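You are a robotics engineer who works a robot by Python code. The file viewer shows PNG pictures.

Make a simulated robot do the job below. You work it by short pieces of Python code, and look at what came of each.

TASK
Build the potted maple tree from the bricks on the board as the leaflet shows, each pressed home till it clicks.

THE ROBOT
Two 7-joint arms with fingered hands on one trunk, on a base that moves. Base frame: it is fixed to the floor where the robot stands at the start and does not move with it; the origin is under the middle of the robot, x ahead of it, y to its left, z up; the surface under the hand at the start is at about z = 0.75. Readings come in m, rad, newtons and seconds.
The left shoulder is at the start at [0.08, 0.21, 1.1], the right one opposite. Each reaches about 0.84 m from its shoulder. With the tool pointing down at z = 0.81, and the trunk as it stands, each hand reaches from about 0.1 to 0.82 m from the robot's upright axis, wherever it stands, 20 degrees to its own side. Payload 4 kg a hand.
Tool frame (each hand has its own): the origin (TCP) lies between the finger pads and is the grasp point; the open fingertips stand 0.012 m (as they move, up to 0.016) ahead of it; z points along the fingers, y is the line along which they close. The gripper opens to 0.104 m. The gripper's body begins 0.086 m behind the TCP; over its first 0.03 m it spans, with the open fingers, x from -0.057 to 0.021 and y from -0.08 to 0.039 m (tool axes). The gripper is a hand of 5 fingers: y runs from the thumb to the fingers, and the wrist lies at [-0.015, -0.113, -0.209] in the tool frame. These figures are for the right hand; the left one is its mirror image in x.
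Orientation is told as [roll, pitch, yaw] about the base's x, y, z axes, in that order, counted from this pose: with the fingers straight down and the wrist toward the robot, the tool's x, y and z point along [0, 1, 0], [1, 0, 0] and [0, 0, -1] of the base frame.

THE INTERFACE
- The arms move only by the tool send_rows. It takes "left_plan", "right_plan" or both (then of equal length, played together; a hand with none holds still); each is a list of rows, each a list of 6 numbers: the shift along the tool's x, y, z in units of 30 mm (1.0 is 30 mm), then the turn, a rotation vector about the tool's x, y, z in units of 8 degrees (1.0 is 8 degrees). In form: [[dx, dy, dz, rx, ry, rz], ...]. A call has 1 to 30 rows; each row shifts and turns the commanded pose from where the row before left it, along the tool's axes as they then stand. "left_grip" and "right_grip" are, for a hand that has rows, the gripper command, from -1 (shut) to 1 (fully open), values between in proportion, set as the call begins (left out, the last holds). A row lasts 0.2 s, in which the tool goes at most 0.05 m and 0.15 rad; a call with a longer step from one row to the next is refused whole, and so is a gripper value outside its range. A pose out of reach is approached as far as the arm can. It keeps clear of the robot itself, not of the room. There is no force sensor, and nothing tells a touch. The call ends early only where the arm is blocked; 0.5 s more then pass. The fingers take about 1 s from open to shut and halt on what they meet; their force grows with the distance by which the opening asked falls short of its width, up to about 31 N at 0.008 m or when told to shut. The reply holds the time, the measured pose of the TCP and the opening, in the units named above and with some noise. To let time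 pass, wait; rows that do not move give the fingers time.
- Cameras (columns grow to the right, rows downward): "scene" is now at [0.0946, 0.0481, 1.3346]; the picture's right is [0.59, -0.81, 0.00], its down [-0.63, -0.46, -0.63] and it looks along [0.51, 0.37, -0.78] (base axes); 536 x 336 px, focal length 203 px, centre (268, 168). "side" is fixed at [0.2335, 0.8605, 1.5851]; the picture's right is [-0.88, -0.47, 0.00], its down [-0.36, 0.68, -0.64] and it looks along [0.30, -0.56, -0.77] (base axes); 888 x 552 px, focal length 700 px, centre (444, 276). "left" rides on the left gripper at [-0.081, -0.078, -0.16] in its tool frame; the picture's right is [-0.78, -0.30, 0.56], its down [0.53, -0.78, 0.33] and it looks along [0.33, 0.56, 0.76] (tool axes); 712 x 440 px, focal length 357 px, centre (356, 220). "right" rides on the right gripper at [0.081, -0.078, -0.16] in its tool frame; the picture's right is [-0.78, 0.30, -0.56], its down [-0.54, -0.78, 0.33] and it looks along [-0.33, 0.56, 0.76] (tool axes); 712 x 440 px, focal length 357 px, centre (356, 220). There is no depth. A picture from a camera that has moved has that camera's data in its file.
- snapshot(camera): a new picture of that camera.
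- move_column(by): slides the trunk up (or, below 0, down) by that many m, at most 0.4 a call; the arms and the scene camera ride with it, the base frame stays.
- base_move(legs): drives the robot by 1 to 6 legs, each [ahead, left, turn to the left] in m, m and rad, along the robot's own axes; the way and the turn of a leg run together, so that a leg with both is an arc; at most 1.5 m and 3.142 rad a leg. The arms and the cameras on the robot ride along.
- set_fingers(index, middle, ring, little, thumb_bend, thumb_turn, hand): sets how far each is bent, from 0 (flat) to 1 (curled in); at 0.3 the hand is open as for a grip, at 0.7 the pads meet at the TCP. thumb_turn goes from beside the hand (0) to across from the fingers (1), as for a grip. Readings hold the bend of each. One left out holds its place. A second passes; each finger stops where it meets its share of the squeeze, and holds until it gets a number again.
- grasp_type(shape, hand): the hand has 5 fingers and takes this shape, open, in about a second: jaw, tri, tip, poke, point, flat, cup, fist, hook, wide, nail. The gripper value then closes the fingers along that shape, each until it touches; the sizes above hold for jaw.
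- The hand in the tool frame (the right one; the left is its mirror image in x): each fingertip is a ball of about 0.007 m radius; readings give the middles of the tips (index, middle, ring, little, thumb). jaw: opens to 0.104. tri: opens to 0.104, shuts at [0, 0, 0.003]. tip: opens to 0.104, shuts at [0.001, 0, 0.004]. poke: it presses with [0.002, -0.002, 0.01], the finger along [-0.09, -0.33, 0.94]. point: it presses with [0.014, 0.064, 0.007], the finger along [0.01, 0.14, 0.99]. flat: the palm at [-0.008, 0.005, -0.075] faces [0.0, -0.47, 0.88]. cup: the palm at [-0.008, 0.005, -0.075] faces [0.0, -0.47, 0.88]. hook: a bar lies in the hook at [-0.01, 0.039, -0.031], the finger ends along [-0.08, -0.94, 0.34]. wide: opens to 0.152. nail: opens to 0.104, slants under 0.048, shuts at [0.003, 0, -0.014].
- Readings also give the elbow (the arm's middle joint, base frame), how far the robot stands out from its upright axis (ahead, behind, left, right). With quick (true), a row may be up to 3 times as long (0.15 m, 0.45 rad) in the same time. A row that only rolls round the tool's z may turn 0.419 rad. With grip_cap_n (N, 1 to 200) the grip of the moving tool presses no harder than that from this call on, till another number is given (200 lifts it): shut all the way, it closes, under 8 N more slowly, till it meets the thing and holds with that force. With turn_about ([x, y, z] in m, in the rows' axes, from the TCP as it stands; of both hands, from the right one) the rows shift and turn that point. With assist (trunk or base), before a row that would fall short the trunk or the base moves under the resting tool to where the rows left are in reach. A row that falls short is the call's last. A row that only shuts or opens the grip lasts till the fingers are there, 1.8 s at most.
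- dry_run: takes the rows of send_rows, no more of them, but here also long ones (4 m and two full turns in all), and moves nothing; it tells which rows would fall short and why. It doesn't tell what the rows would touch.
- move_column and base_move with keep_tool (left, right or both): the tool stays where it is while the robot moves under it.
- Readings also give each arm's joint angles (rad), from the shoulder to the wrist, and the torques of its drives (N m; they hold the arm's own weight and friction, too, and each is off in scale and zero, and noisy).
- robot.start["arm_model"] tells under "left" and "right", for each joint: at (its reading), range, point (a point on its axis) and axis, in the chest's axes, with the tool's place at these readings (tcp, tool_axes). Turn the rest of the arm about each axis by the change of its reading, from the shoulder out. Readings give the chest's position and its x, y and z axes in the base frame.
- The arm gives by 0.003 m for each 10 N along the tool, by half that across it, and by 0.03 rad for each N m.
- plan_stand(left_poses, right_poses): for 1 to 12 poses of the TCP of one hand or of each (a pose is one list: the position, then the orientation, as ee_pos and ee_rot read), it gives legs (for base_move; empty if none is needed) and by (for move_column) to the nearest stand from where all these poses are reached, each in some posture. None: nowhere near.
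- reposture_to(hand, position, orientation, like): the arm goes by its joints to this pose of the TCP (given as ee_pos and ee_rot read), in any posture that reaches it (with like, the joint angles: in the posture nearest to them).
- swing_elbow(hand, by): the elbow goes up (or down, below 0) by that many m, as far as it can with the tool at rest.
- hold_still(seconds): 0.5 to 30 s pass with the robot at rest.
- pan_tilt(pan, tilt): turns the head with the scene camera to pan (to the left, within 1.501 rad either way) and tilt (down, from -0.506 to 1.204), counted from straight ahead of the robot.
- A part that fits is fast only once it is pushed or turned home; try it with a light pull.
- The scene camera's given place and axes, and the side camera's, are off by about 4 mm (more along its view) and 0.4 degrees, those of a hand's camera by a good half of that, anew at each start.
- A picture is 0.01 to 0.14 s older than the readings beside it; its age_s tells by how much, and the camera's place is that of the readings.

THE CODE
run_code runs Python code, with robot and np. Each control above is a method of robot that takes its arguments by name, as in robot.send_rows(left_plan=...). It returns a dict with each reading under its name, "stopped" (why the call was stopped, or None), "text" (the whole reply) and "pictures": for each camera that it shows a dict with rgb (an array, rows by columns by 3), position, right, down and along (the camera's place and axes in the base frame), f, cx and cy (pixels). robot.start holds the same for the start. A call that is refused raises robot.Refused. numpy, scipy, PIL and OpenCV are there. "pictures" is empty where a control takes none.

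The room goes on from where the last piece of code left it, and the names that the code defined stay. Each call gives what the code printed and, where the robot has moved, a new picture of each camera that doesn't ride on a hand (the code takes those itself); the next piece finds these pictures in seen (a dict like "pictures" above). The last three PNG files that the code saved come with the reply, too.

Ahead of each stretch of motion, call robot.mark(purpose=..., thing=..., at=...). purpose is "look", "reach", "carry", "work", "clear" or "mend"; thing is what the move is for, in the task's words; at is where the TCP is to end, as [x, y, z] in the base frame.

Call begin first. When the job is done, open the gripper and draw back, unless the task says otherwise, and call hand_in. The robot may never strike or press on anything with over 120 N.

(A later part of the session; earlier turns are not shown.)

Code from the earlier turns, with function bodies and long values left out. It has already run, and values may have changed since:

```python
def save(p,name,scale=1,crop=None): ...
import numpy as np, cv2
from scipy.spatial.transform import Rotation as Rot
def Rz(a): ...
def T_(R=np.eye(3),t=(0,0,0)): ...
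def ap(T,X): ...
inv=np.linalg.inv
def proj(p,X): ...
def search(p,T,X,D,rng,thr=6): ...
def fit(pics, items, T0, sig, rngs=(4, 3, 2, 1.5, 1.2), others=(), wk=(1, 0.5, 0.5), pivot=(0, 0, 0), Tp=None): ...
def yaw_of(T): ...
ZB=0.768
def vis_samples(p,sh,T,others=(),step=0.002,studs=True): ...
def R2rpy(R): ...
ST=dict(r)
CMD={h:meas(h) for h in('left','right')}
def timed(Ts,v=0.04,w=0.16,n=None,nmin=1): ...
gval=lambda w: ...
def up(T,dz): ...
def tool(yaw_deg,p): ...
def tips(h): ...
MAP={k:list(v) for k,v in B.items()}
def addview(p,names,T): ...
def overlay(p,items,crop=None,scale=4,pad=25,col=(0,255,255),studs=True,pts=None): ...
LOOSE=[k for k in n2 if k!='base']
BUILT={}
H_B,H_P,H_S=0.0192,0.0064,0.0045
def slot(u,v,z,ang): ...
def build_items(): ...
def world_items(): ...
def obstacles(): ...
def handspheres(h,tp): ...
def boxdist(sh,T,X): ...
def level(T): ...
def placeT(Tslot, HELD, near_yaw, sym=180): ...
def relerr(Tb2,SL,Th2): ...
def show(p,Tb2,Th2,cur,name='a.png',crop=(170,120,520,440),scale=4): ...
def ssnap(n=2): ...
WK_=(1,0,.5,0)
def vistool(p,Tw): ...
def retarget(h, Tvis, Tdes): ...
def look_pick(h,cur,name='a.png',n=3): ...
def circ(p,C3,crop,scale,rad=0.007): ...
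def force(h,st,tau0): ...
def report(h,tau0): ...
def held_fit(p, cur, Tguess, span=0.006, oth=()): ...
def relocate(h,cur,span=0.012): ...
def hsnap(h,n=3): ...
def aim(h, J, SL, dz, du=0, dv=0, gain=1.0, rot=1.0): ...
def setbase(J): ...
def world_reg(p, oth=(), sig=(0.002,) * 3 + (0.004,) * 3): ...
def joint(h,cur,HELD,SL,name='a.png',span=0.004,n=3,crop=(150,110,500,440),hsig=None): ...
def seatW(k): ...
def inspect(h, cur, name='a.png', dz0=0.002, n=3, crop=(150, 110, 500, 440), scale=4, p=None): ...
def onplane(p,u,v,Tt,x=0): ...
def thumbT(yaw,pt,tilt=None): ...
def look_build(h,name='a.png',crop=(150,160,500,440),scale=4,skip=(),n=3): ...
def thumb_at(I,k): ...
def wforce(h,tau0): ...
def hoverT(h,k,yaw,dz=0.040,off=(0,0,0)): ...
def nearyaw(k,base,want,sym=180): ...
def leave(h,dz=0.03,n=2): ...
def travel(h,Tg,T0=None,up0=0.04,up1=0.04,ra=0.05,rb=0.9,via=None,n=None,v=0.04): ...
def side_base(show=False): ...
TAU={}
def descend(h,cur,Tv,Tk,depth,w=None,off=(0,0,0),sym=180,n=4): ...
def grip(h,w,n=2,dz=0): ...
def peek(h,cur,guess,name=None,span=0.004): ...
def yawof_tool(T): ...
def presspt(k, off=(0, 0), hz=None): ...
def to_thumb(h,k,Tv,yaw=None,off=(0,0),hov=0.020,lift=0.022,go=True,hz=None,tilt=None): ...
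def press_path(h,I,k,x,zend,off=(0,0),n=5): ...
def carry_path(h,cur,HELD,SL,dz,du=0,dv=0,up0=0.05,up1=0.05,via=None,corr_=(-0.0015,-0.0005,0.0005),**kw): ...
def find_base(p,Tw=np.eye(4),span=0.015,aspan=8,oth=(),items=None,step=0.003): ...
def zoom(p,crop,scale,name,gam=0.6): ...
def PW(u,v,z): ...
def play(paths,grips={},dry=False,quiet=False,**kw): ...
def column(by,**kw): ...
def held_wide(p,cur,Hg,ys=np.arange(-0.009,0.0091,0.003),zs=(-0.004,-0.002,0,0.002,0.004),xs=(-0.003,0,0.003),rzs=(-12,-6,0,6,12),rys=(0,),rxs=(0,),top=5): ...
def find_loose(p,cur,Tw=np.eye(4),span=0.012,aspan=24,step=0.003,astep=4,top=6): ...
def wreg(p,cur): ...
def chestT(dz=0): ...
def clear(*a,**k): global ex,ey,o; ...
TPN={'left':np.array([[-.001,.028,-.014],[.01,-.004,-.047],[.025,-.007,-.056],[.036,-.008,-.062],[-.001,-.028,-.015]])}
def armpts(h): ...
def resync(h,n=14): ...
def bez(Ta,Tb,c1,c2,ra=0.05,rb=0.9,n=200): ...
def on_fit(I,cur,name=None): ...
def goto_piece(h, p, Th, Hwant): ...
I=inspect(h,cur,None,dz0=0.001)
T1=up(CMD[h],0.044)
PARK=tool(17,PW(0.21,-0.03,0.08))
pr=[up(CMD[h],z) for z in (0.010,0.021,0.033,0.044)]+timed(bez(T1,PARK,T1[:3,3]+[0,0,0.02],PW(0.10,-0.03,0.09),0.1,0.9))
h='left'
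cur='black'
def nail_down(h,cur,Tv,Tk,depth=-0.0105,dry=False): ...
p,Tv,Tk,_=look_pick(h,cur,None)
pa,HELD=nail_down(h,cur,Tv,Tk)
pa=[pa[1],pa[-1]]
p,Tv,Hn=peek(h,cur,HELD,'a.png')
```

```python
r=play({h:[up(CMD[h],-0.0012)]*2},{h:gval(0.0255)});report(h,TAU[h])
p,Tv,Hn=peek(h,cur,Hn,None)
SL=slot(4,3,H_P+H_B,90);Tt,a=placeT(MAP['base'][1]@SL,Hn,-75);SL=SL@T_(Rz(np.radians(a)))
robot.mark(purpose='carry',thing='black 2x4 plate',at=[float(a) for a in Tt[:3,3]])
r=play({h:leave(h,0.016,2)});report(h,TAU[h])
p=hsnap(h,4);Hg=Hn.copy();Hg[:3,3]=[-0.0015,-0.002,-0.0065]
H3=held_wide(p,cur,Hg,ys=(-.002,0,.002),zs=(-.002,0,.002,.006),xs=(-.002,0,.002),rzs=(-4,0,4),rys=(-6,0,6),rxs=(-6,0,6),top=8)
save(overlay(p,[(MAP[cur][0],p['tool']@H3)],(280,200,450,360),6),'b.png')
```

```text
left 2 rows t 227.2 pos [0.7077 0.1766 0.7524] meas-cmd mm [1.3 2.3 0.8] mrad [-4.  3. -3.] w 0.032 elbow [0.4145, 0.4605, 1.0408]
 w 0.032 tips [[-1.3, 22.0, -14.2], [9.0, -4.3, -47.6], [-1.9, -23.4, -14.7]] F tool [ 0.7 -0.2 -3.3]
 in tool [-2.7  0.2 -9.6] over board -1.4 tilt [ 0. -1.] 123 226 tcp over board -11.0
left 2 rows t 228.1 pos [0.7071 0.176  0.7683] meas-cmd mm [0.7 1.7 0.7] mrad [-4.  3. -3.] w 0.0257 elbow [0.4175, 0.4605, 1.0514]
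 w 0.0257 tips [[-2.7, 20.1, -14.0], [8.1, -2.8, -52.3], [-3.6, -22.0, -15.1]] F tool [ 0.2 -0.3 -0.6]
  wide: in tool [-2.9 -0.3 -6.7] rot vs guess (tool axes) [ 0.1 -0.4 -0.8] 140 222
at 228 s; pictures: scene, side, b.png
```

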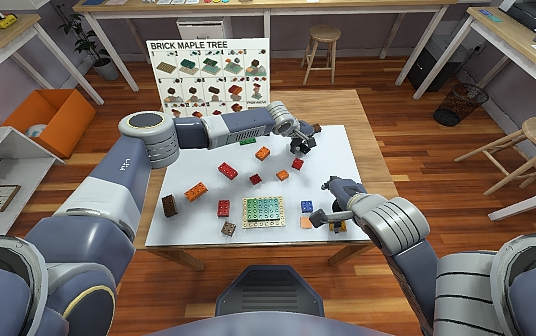

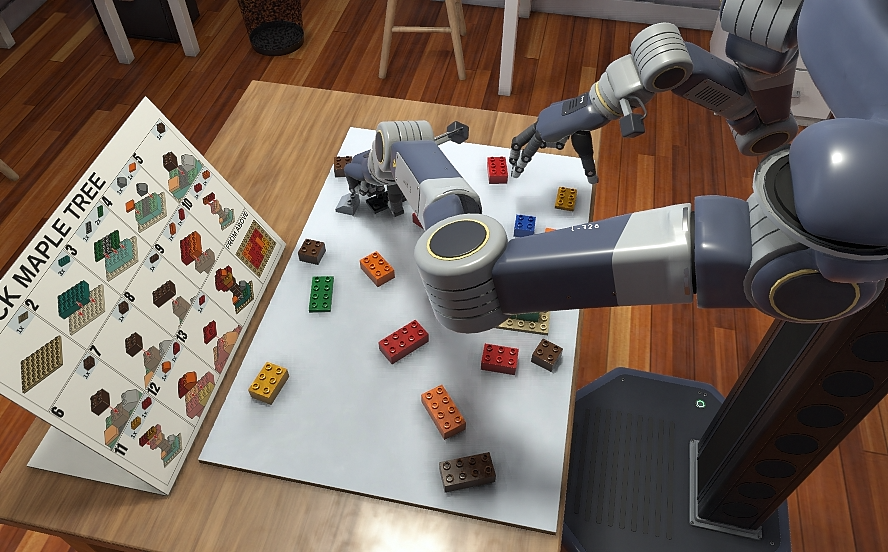

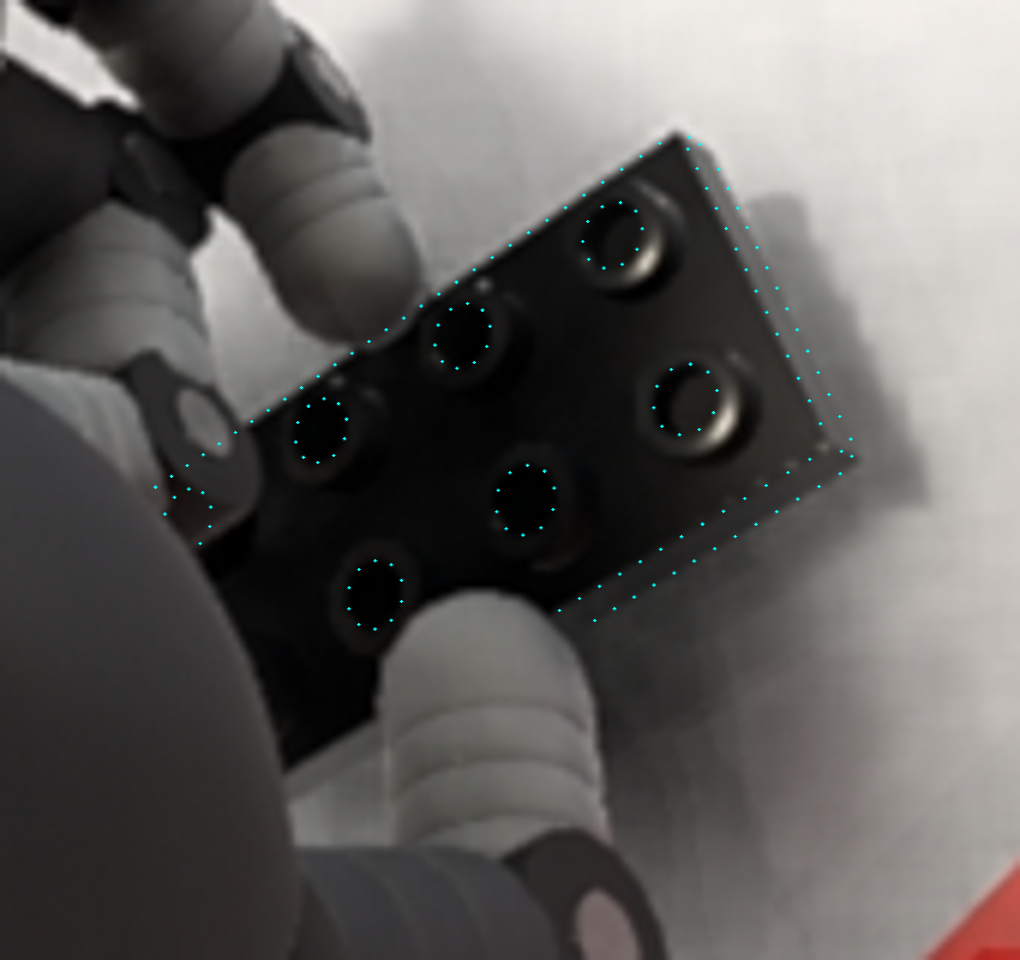

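```python
LOOSE.remove(cur);HELD=H3.copy();HELD[:3,:3]=Hn[:3,:3]
G=MAP['base'][1]@T_(t=(0.002,0,0.018))@SL@inv(HELD);G=tool(yawof_tool(G),G[:3,3]-np.array([0.0005,0,0]))
pa=travel(h,G,up0=0.06,up1=0.04,ra=0.1,rb=0.9,v=0.04)
c=clear(h,pa,held=(MAP[cur][0],HELD),tp=tips(h));print(len(pa),c,np.degrees(R2rpy(G[:3,:3])))
d=play({h:pa},dry=True)
if c[0][0]>4 and 'every row' in d['text']:
    r=play({h:pa});report(h,TAU[h]);TAU[h]=ST[h+'_joint torques']
    J=joint(h,cur,HELD,SL,'a.png',crop=(262,160,562,440),span=0.002)
```

```text
12 [(7.4, 'greenN', 11.0), (13.3, 'tealC', 11.0), (13.4, 'tealB2', 11.0), (13.8, 'tealA2', 11.0)] [  0.      0.    -71.647]
12 rows every row is in reach
left fingertips at the last pose, as now bent (base frame): [[0.441, 0.223, 0.813], [0.445, 0.248, 0.852], [0.459, 0.257, 0.86], [0.47, 0.262, 0.866], [0.428, 0.263, 0.814]]
left 12 rows t 231.7 pos [0.4407 0.2423 0.7978] meas-cmd mm [ 3.  -0.7 -1.8] mrad [ 3. -1. -2.] w 0.0255 elbow [0.2925, 0.6223, 1.0745]
 w 0.0255 tips [[-2.4, 20.6, -14.3], [8.3, -3.4, -52.4], [-2.7, -21.7, -14.7]] F tool [ 2.8 -3.3 -3.2]
  world [ 1.31 -0.75 -1.85  2.33 -2.27  1.78] 633 930 0.29 sd [0.13 0.08 0.19 0.88 1.33 0.57]
  build [ 0.09  0.29  0.33 -0.38 -0.08 -1.49] 564 1043 0.31 sd [0.08 0.08 0.19 2.26 1.96 1.2 ]
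  held [  0.48   0.1   -0.25  10.61 -59.11 -11.18] 113 222 0.35 sd [ 0.42  0.72  1.38 22.23 20.39  9.88]
  in tool [-2.2 -0.4 -6.4] [ 0.61 -3.39 -0.64]
held vs seat (u,v,z mm; deg): [ 1.77  1.57 15.91] [ 3.67 -0.26 -0.59]
at 232 s; pictures: scene, side, a.png
```

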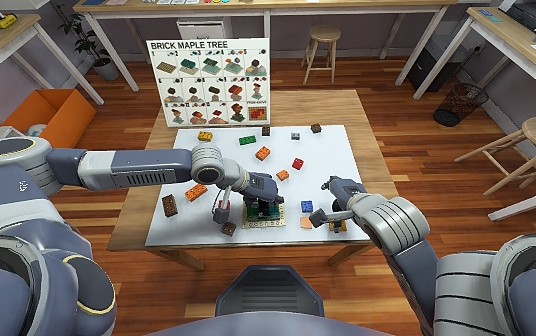

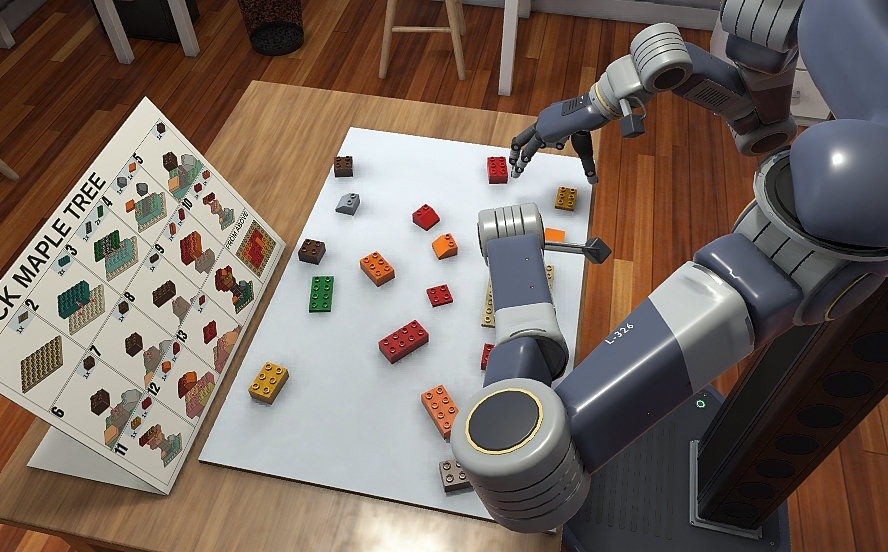

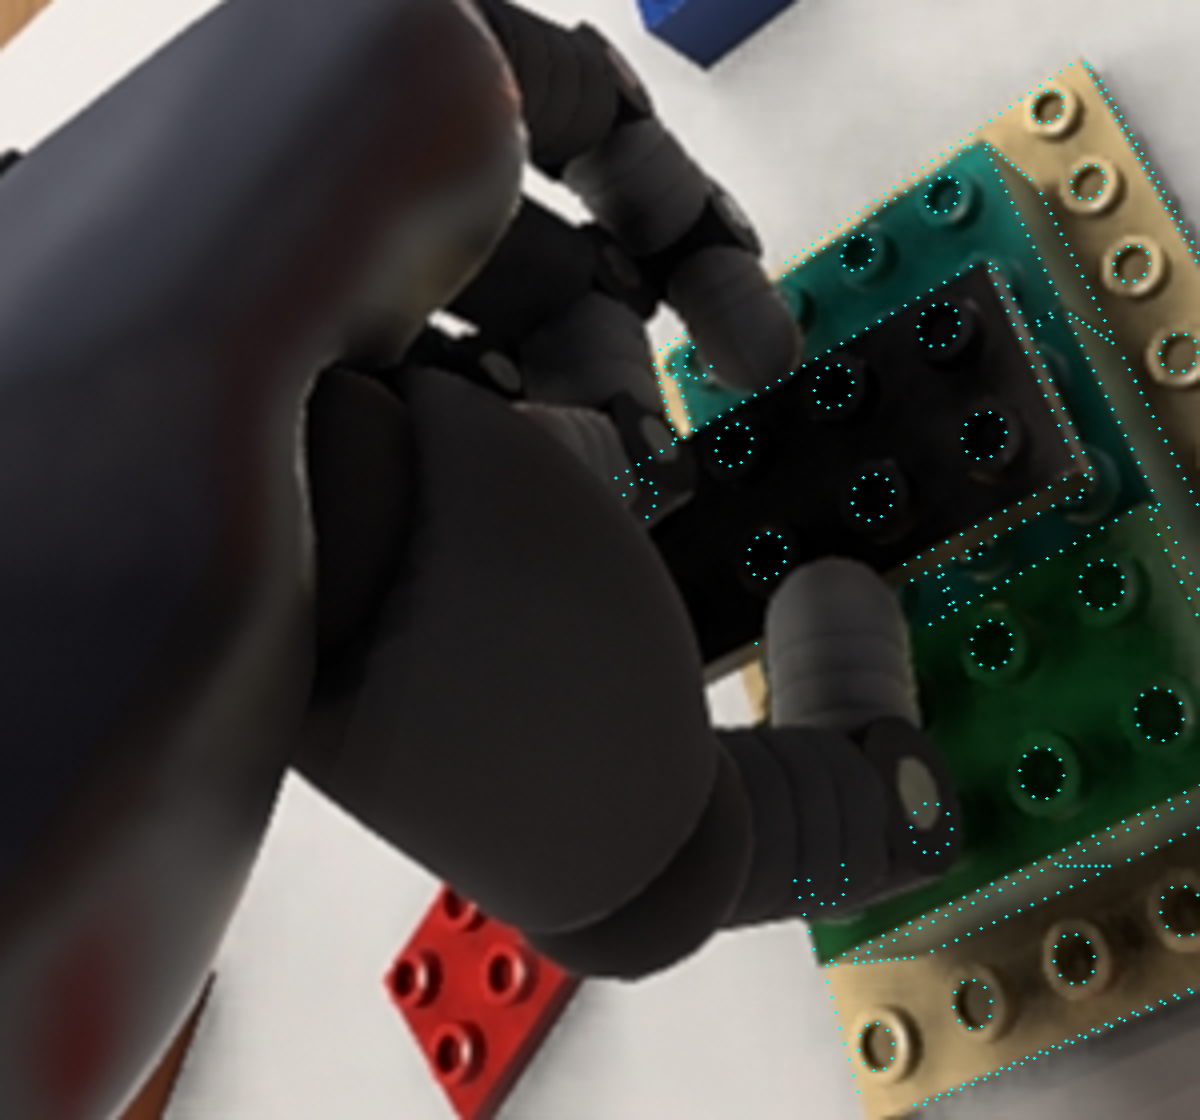

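```python
setbase(J)
r=play({h:[aim(h,J,SL,0.0125,0.0008,0,rot=0.6),aim(h,J,SL,0.0098,0.0006,0,rot=0.6)]});report(h,TAU[h])
J=joint(h,cur,J['H'],SL,None,span=0.002,n=5)
save(overlay(J['p'],[(MAP[cur][0],J['Th'])],(380,200,560,340),6),'b.png');zoom(J['p'],(380,200,560,340),7,'a.png',0.45)
```

```text
left 2 rows t 232.6 pos [0.436  0.2447 0.7917] meas-cmd mm [ 0.4  1.2 -1.7] mrad [-0.  2.  1.] w 0.0255 elbow [0.2889, 0.621, 1.0682]
 w 0.0255 tips [[-2.4, 20.6, -14.3], [7.3, -3.8, -51.3], [-2.7, -21.7, -14.7]] F tool [-0.3  0.2 -0.1]
  world [ 0.86 -0.54 -0.44  0.37 -2.09  0.46] 651 1024 0.31 sd [0.13 0.1  0.2  0.9  0.91 0.59]
  build [ 0.14 -0.06  0.12  0.01 -0.1   1.05] 518 1019 0.28 sd [0.08 0.07 0.2  2.36 2.01 1.2 ]
  held [ -0.08   0.06  -0.06 -12.28 -15.22   7.19] 107 221 0.33 sd [ 0.35  0.72  1.34 23.79 20.95  9.66]
  in tool [-2.2 -0.4 -6.4] [-0.7  -0.87  0.41]
held vs seat (u,v,z mm; deg): [-0.87 -0.99 10.3 ] [ 2.11 -0.86  0.31]
at 233 s; pictures: scene, side, b.png, a.png
```

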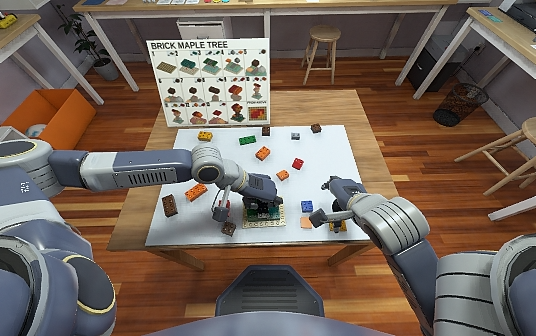

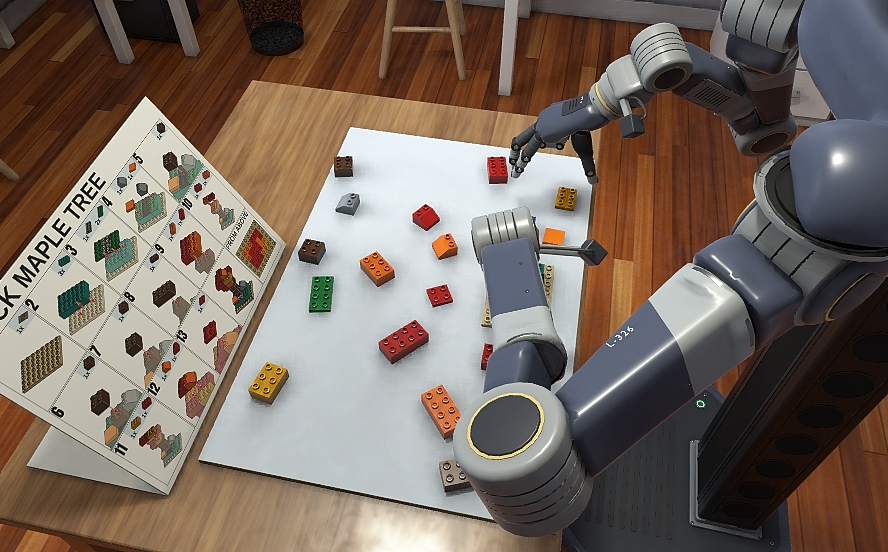

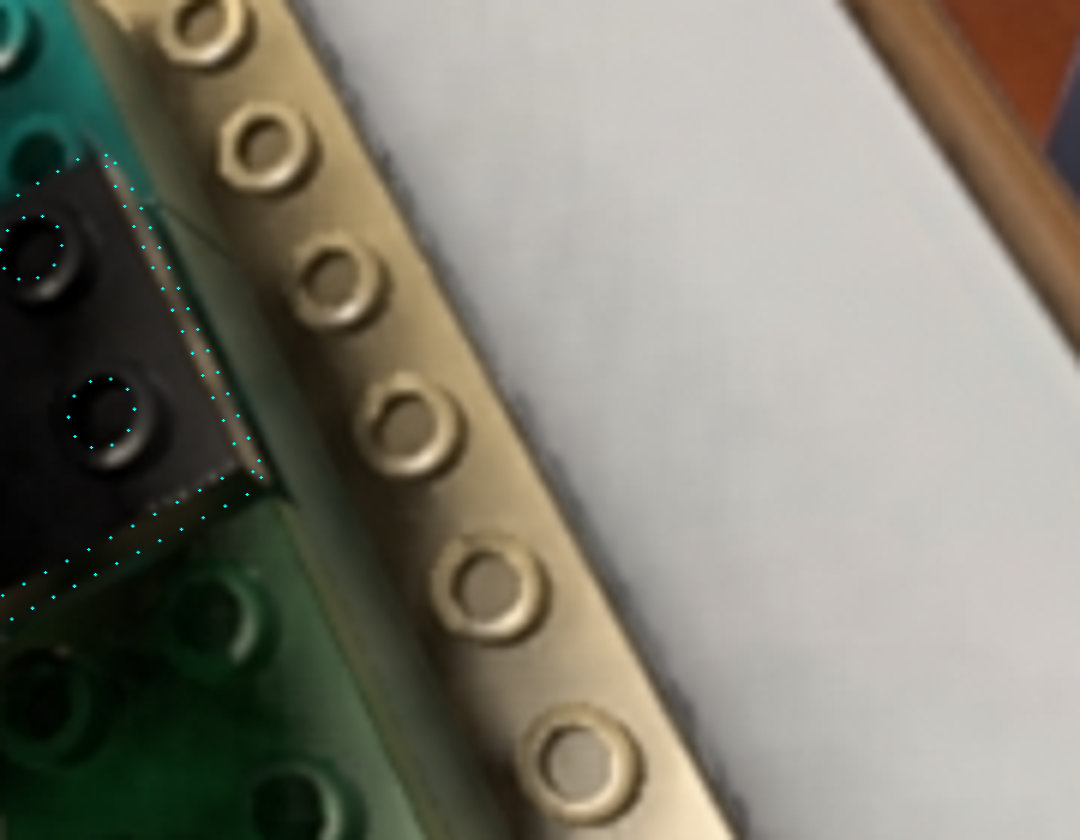

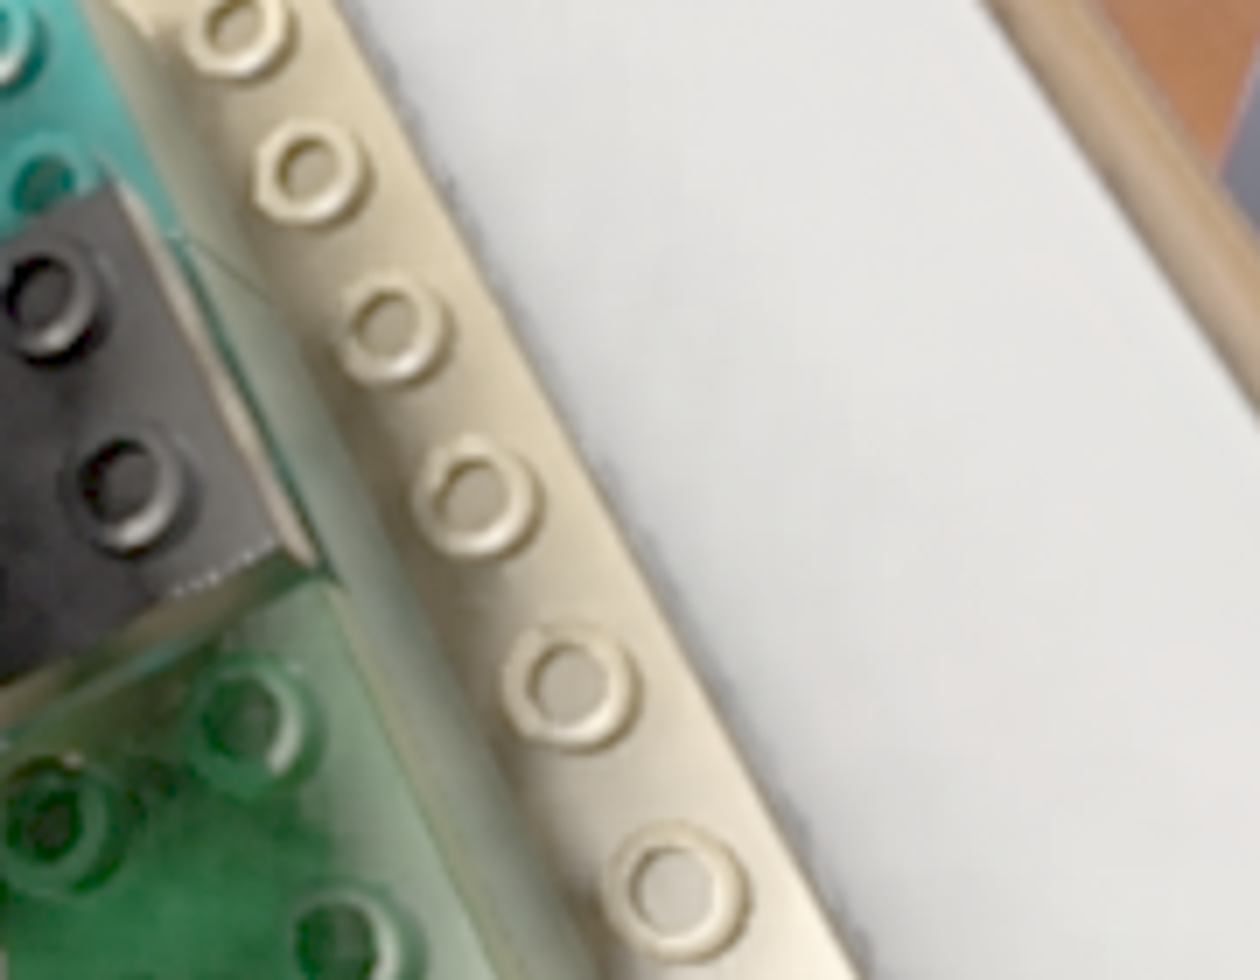

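```python
r=play({h:[aim(h,J,SL,0.0095,0.0005,-0.0001,rot=0.4),aim(h,J,SL,0.008,0.0005,-0.0001,rot=0.4)]});report(h,TAU[h])
J=joint(h,cur,J['H'],SL,None,span=0.002,n=5)
save(overlay(J['p'],[(MAP[cur][0],J['Th'])],(310,200,490,350),6),'b.png');zoom(J['p'],(310,200,490,350),7,'a.png',0.45)
```

```text
left 2 rows t 233.5 pos [0.4379 0.242  0.79  ] meas-cmd mm [ 1.1 -0.5 -1.1] mrad [-2. -3.  6.] w 0.0255 elbow [0.2925, 0.6186, 1.0665]
 w 0.0255 tips [[-2.4, 20.6, -14.3], [9.8, -4.1, -49.8], [-2.7, -21.7, -14.7]] F tool [-0.2  0.2 -0. ]
  world [ 0.79 -0.94 -0.89  1.73 -2.08  0.41] 646 1021 0.31 sd [0.16 0.11 0.2  0.97 0.9  0.71]
  build [ 0.2  -0.13  0.18  0.57  0.37  1.82] 514 1019 0.31 sd [0.08 0.07 0.19 2.37 1.96 1.22]
  held [ -0.12  -0.06  -0.13   3.66 -15.97   2.59] 104 222 0.26 sd [ 0.31  0.68  1.34 21.92 19.88  9.37]
  in tool [-2.3 -0.4 -6.2] [ 0.21 -0.92  0.15]
held vs seat (u,v,z mm; deg): [ 2.06 -0.7   7.66] [ 2.48 -0.61  0.43]
at 234 s; pictures: scene, side, b.png, a.png
```

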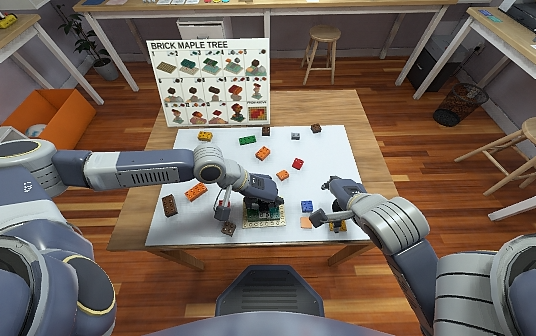

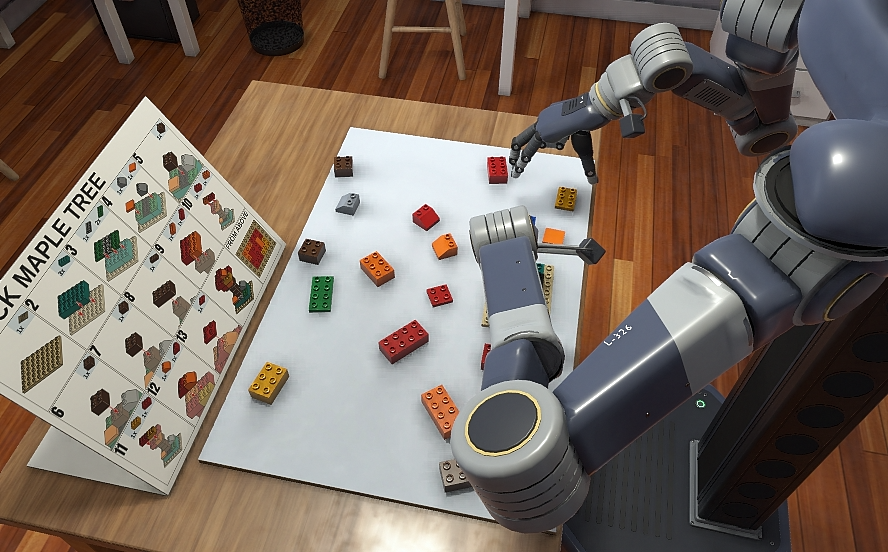

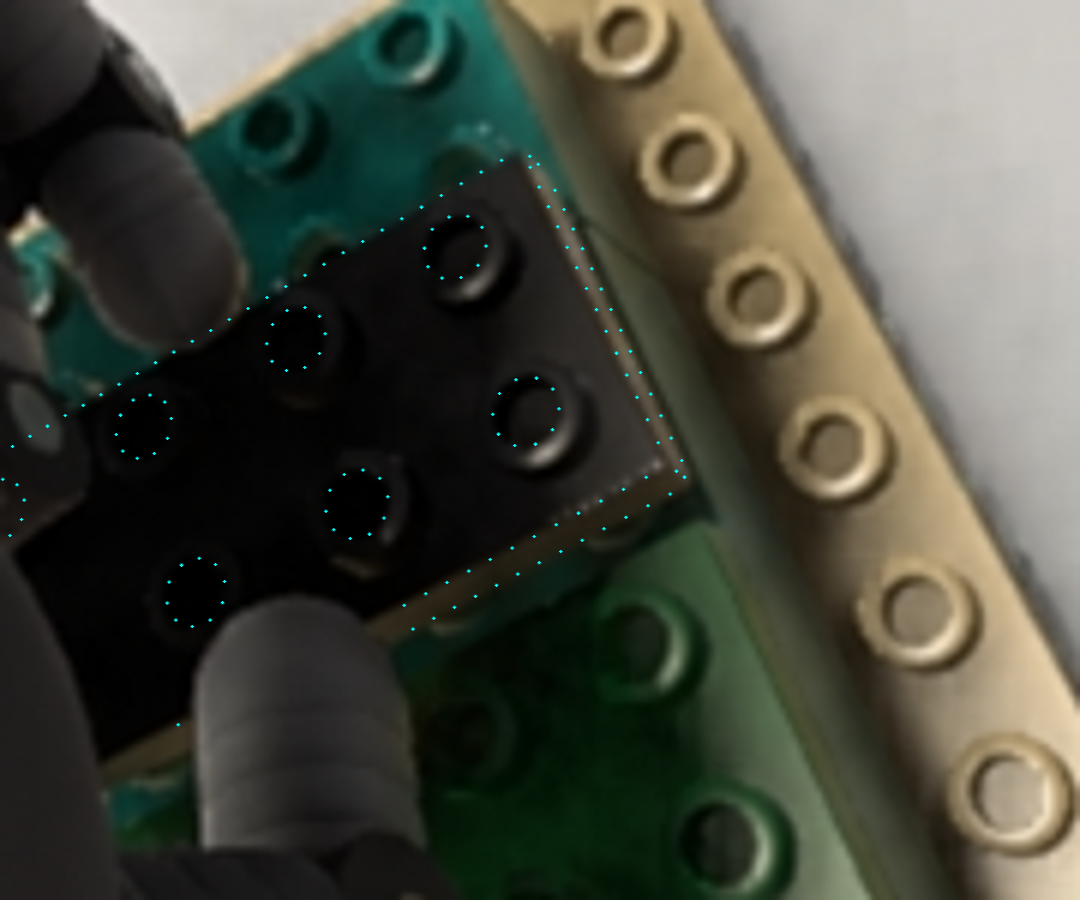

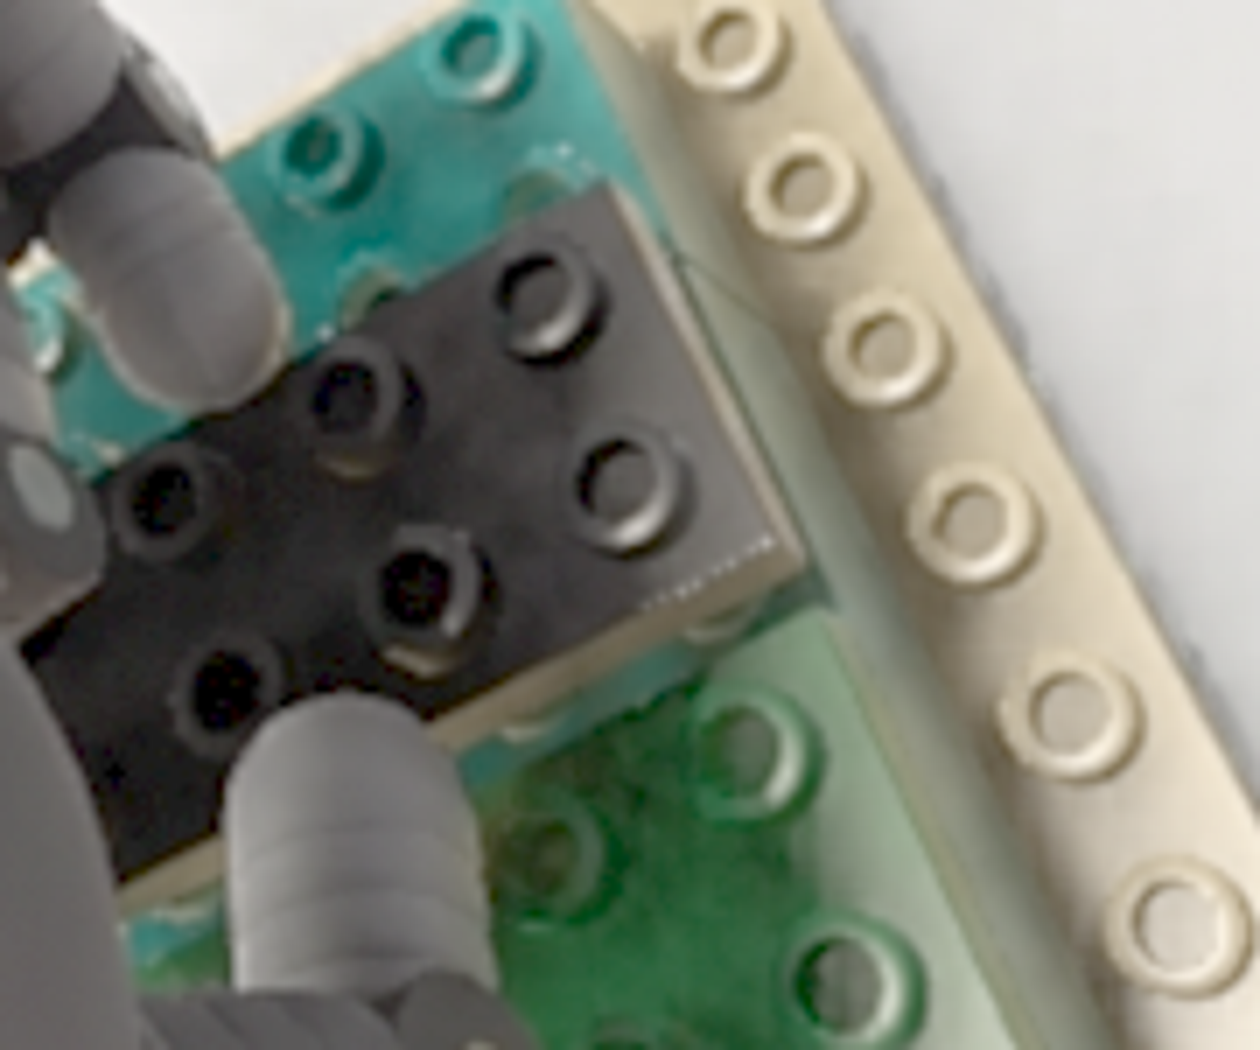

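```python
r=play({h:[aim(h,J,SL,0.0065,0.0014,-0.0003,rot=0.3),aim(h,J,SL,0.0054,0.0008,-0.0001,rot=0.3)]});report(h,TAU[h])
J=joint(h,cur,J['H'],SL,None,span=0.002,n=5)
save(overlay(J['p'],[(MAP[cur][0],J['Th'])],(310,200,490,350),6),'b.png');zoom(J['p'],(310,200,490,350),7,'a.png',0.45)
```

```text
left 2 rows t 234.4 pos [0.437  0.2435 0.7875] meas-cmd mm [ 0.1 -0.4 -1.3] mrad [-1. -1.  2.] w 0.0252 elbow [0.2924, 0.6167, 1.0645]
 w 0.0252 tips [[-2.4, 18.6, -14.3], [9.8, -4.1, -49.8], [-2.7, -21.7, -14.7]] F tool [0.1 0.6 0.4]
  world [ 0.13 -0.99 -0.2   2.22 -0.93  0.9 ] 686 1047 0.32 sd [0.12 0.08 0.2  0.93 0.78 0.49]
  build [ 0.02  0.07  0.16 -0.13  0.1   0.95] 523 1011 0.31 sd [0.08 0.07 0.2  2.35 2.   1.19]
  held [ -0.25  -0.35   0.45 -24.   -12.59 -15.13] 74 210 0.3 sd [ 0.32  0.78  1.51 25.38 23.43 10.45]
  in tool [-2.5  0.1 -4.7] [-1.38 -0.72 -0.87]
held vs seat (u,v,z mm; deg): [ 0.58 -0.86  4.43] [ 2.18 -1.6  -0.77]
at 234 s; pictures: scene, side, b.png, a.png
```

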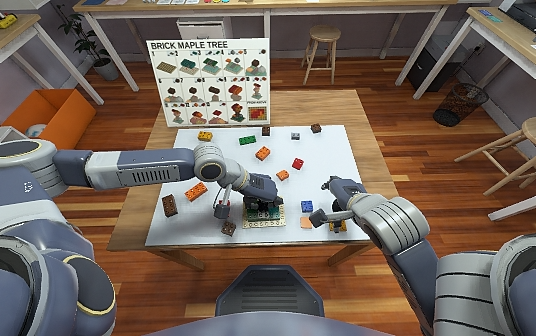

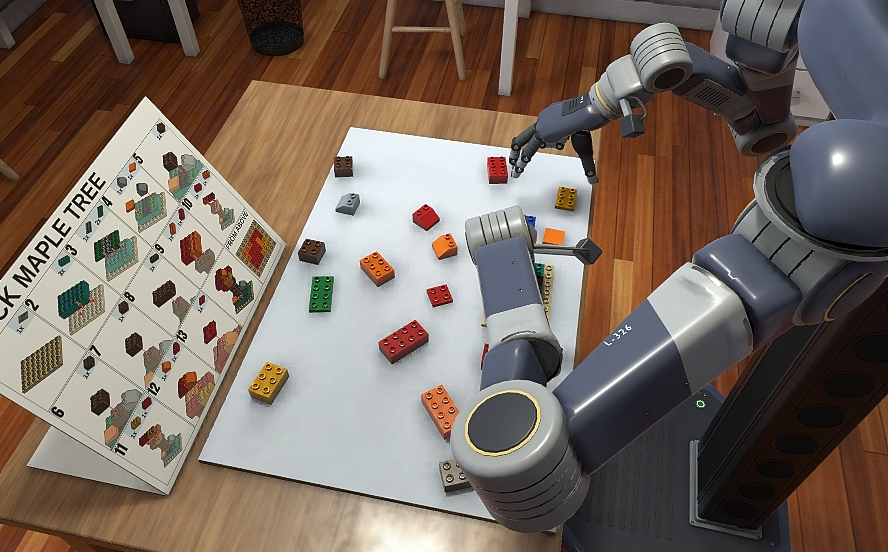

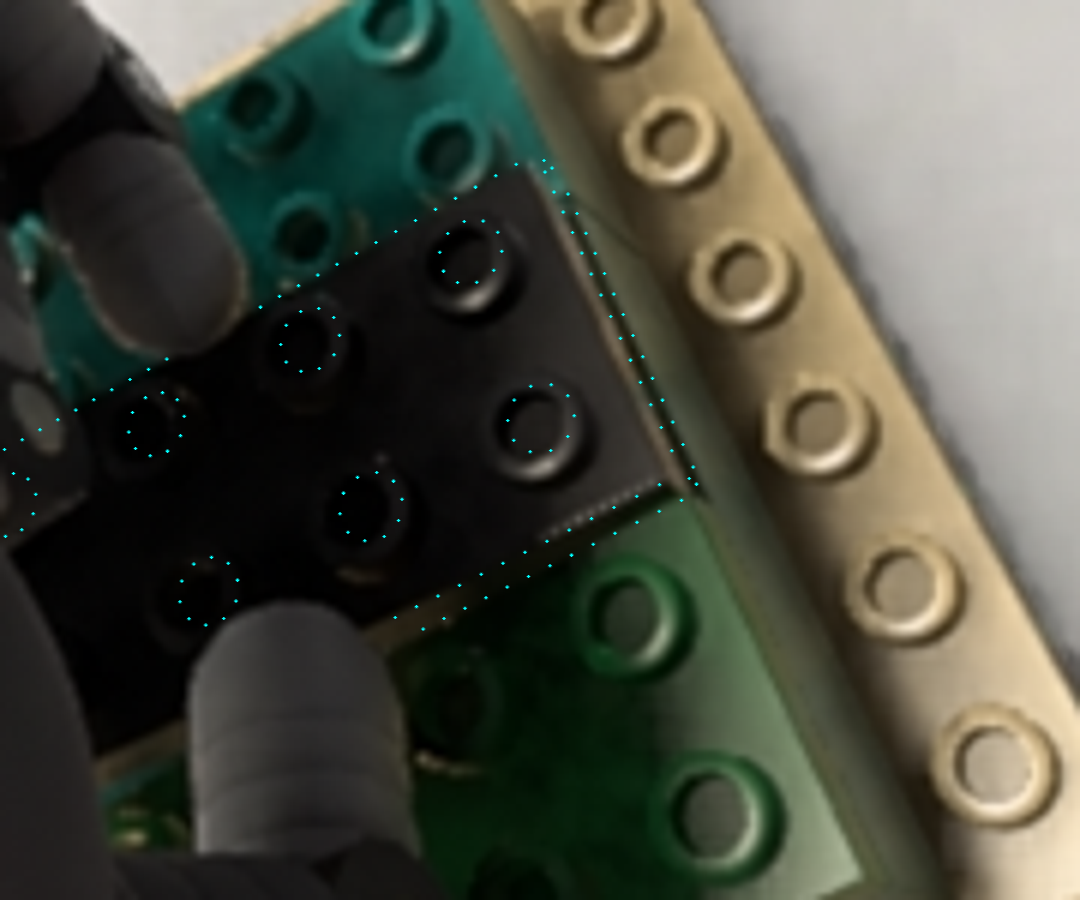

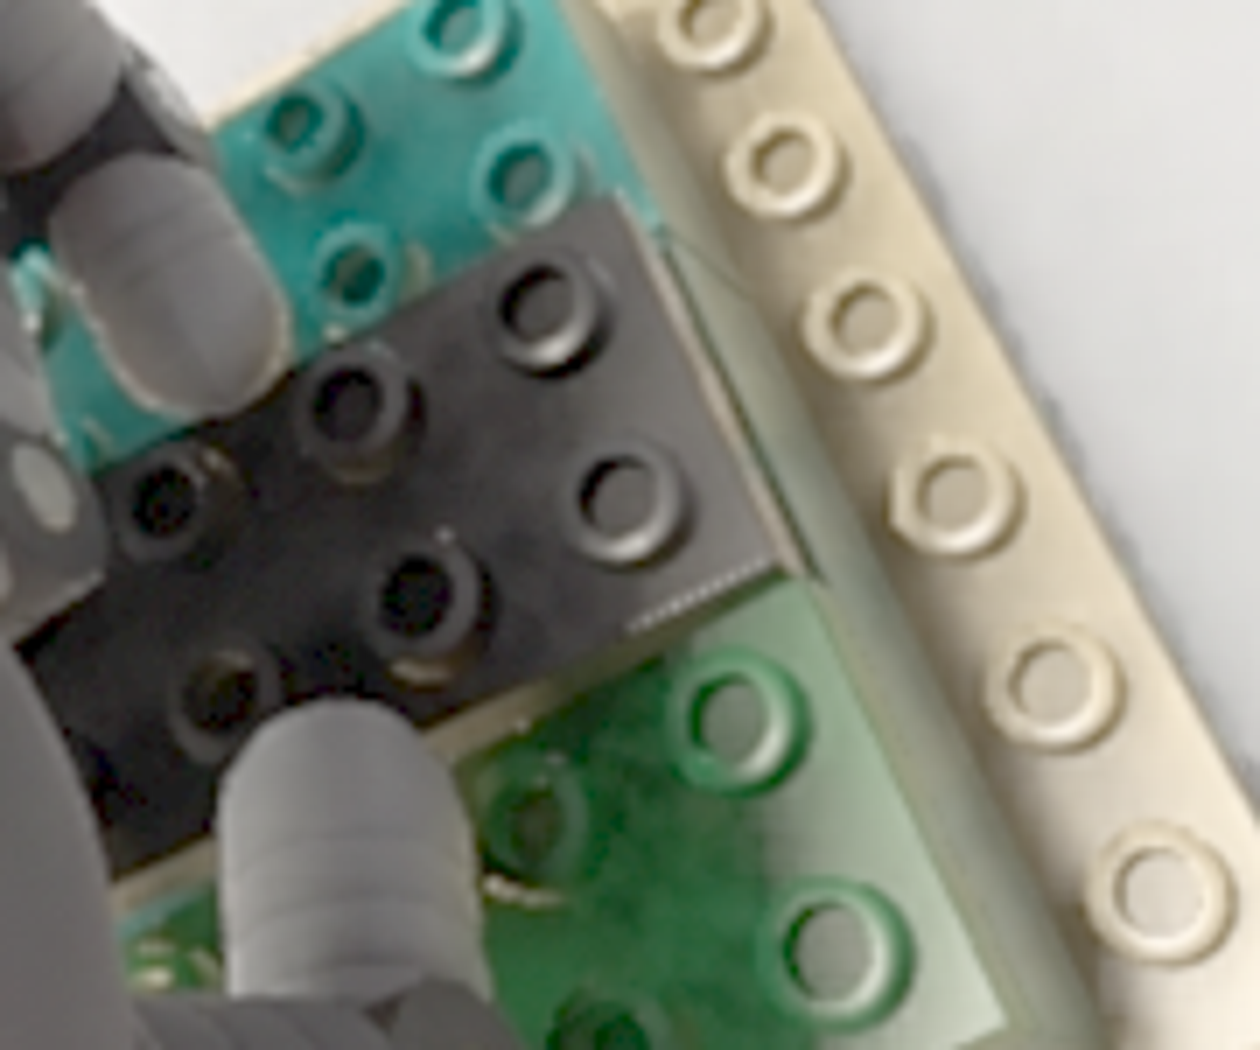

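```python
r=play({h:leave(h,-0.0017,1)});report(h,TAU[h])
BUILT[cur]=SL.copy()
def inspect2(h,cur,name=None,crop=(310,200,490,350),n=5,zs=np.arange(0,0.0081,0.001),tilts=(0,),p=None):
    # seat-centred search over height and tilt, then a fit with loose priors
    p=p or hsnap(h,n);sh=MAP[cur][0];Tb=MAP['base'][1];rest=[(MAP['base'][0],np.eye(4))]+[(MAP[k][0],T) for k,T in BUILT.items() if k!=cur]
    Tw,inf=world_reg(p);Tb1=Tw@Tb
    Tb2,i2=fit([p],rest,Tb1,(.003,.003,.0006,.003,.003,.03),(6,4,3,2,1.5,1.2),others=[(sh,Tb1@up(BUILT[cur],0.004))],wk=WK_)
    oth=[(s,Tb2@t) for s,t in rest];res=[]
    X,D,K=vis_samples(p,sh,Tb2@up(BUILT[cur],0.004),oth);m=(K==0)|(K==2)
    for dz in zs:
        for tl in tilts:
            T=Tb2@up(BUILT[cur],dz)@T_(Rot.from_euler('y',tl,degrees=True).as_matrix());q,nn,w=search(p,T,X[m],D[m],1.5)
            rr=((proj(p,ap(T,X[m]))-q)*nn).sum(1);res.append(((w*np.exp(-rr**2/0.7)).mean(),len(res),T))
    res.sort(key=lambda a:-a[0]);best=None
    for sc,_,T in res[:3]:
        Th,i3=fit([p],[(sh,np.eye(4))],T,(.0006,.0006,.002,.03,.03,.015),(2,1.5,1.2,1.2),others=oth,wk=WK_)
        if best is None or i3['good']>best[1]['good']:best=(Th,i3)
    Th,i3=best;print('  build',np.round(i2['x']*1000,1),i2['good'],i2['n'],'| piece',i3['good'],i3['n'],'sd',np.round(i3['sd']*1000,2));x=relerr(Tb2,BUILT[cur],Th)
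    if name:save(overlay(p,[(sh,Th)],crop,6),name)
    return dict(p=p,Tw=Tw,Tb=Tb2,Th=Th,x=x,Tv=vistool(p,Tw))
I=inspect2(h,cur,'b.png',tilts=(-4,-2,0,2,4));zoom(I['p'],(310,200,490,350),7,'a.png',0.45)
```

```text
left 1 rows t 235.1 pos [0.4369 0.2433 0.7872] meas-cmd mm [-0.  -0.6  0.1] mrad [-1. -1.  2.] w 0.0252 elbow [0.2924, 0.6167, 1.0645]
 w 0.0252 tips [[-1.9, 20.5, -14.7], [9.2, -4.4, -51.0], [-2.6, -21.0, -14.7]] F tool [-0.4  0.5 -2.1]
  build [0.  0.1 0.2 0.3 0.2 1.3] 524 1026 | piece 96 211 sd [ 0.21  0.47  0.89 17.65 18.04  8.26]
held vs seat (u,v,z mm; deg): [ 0.05 -0.14  6.45] [ 3.98 -0.35 -0.39]
at 235 s; pictures: scene, side, b.png, a.png
```

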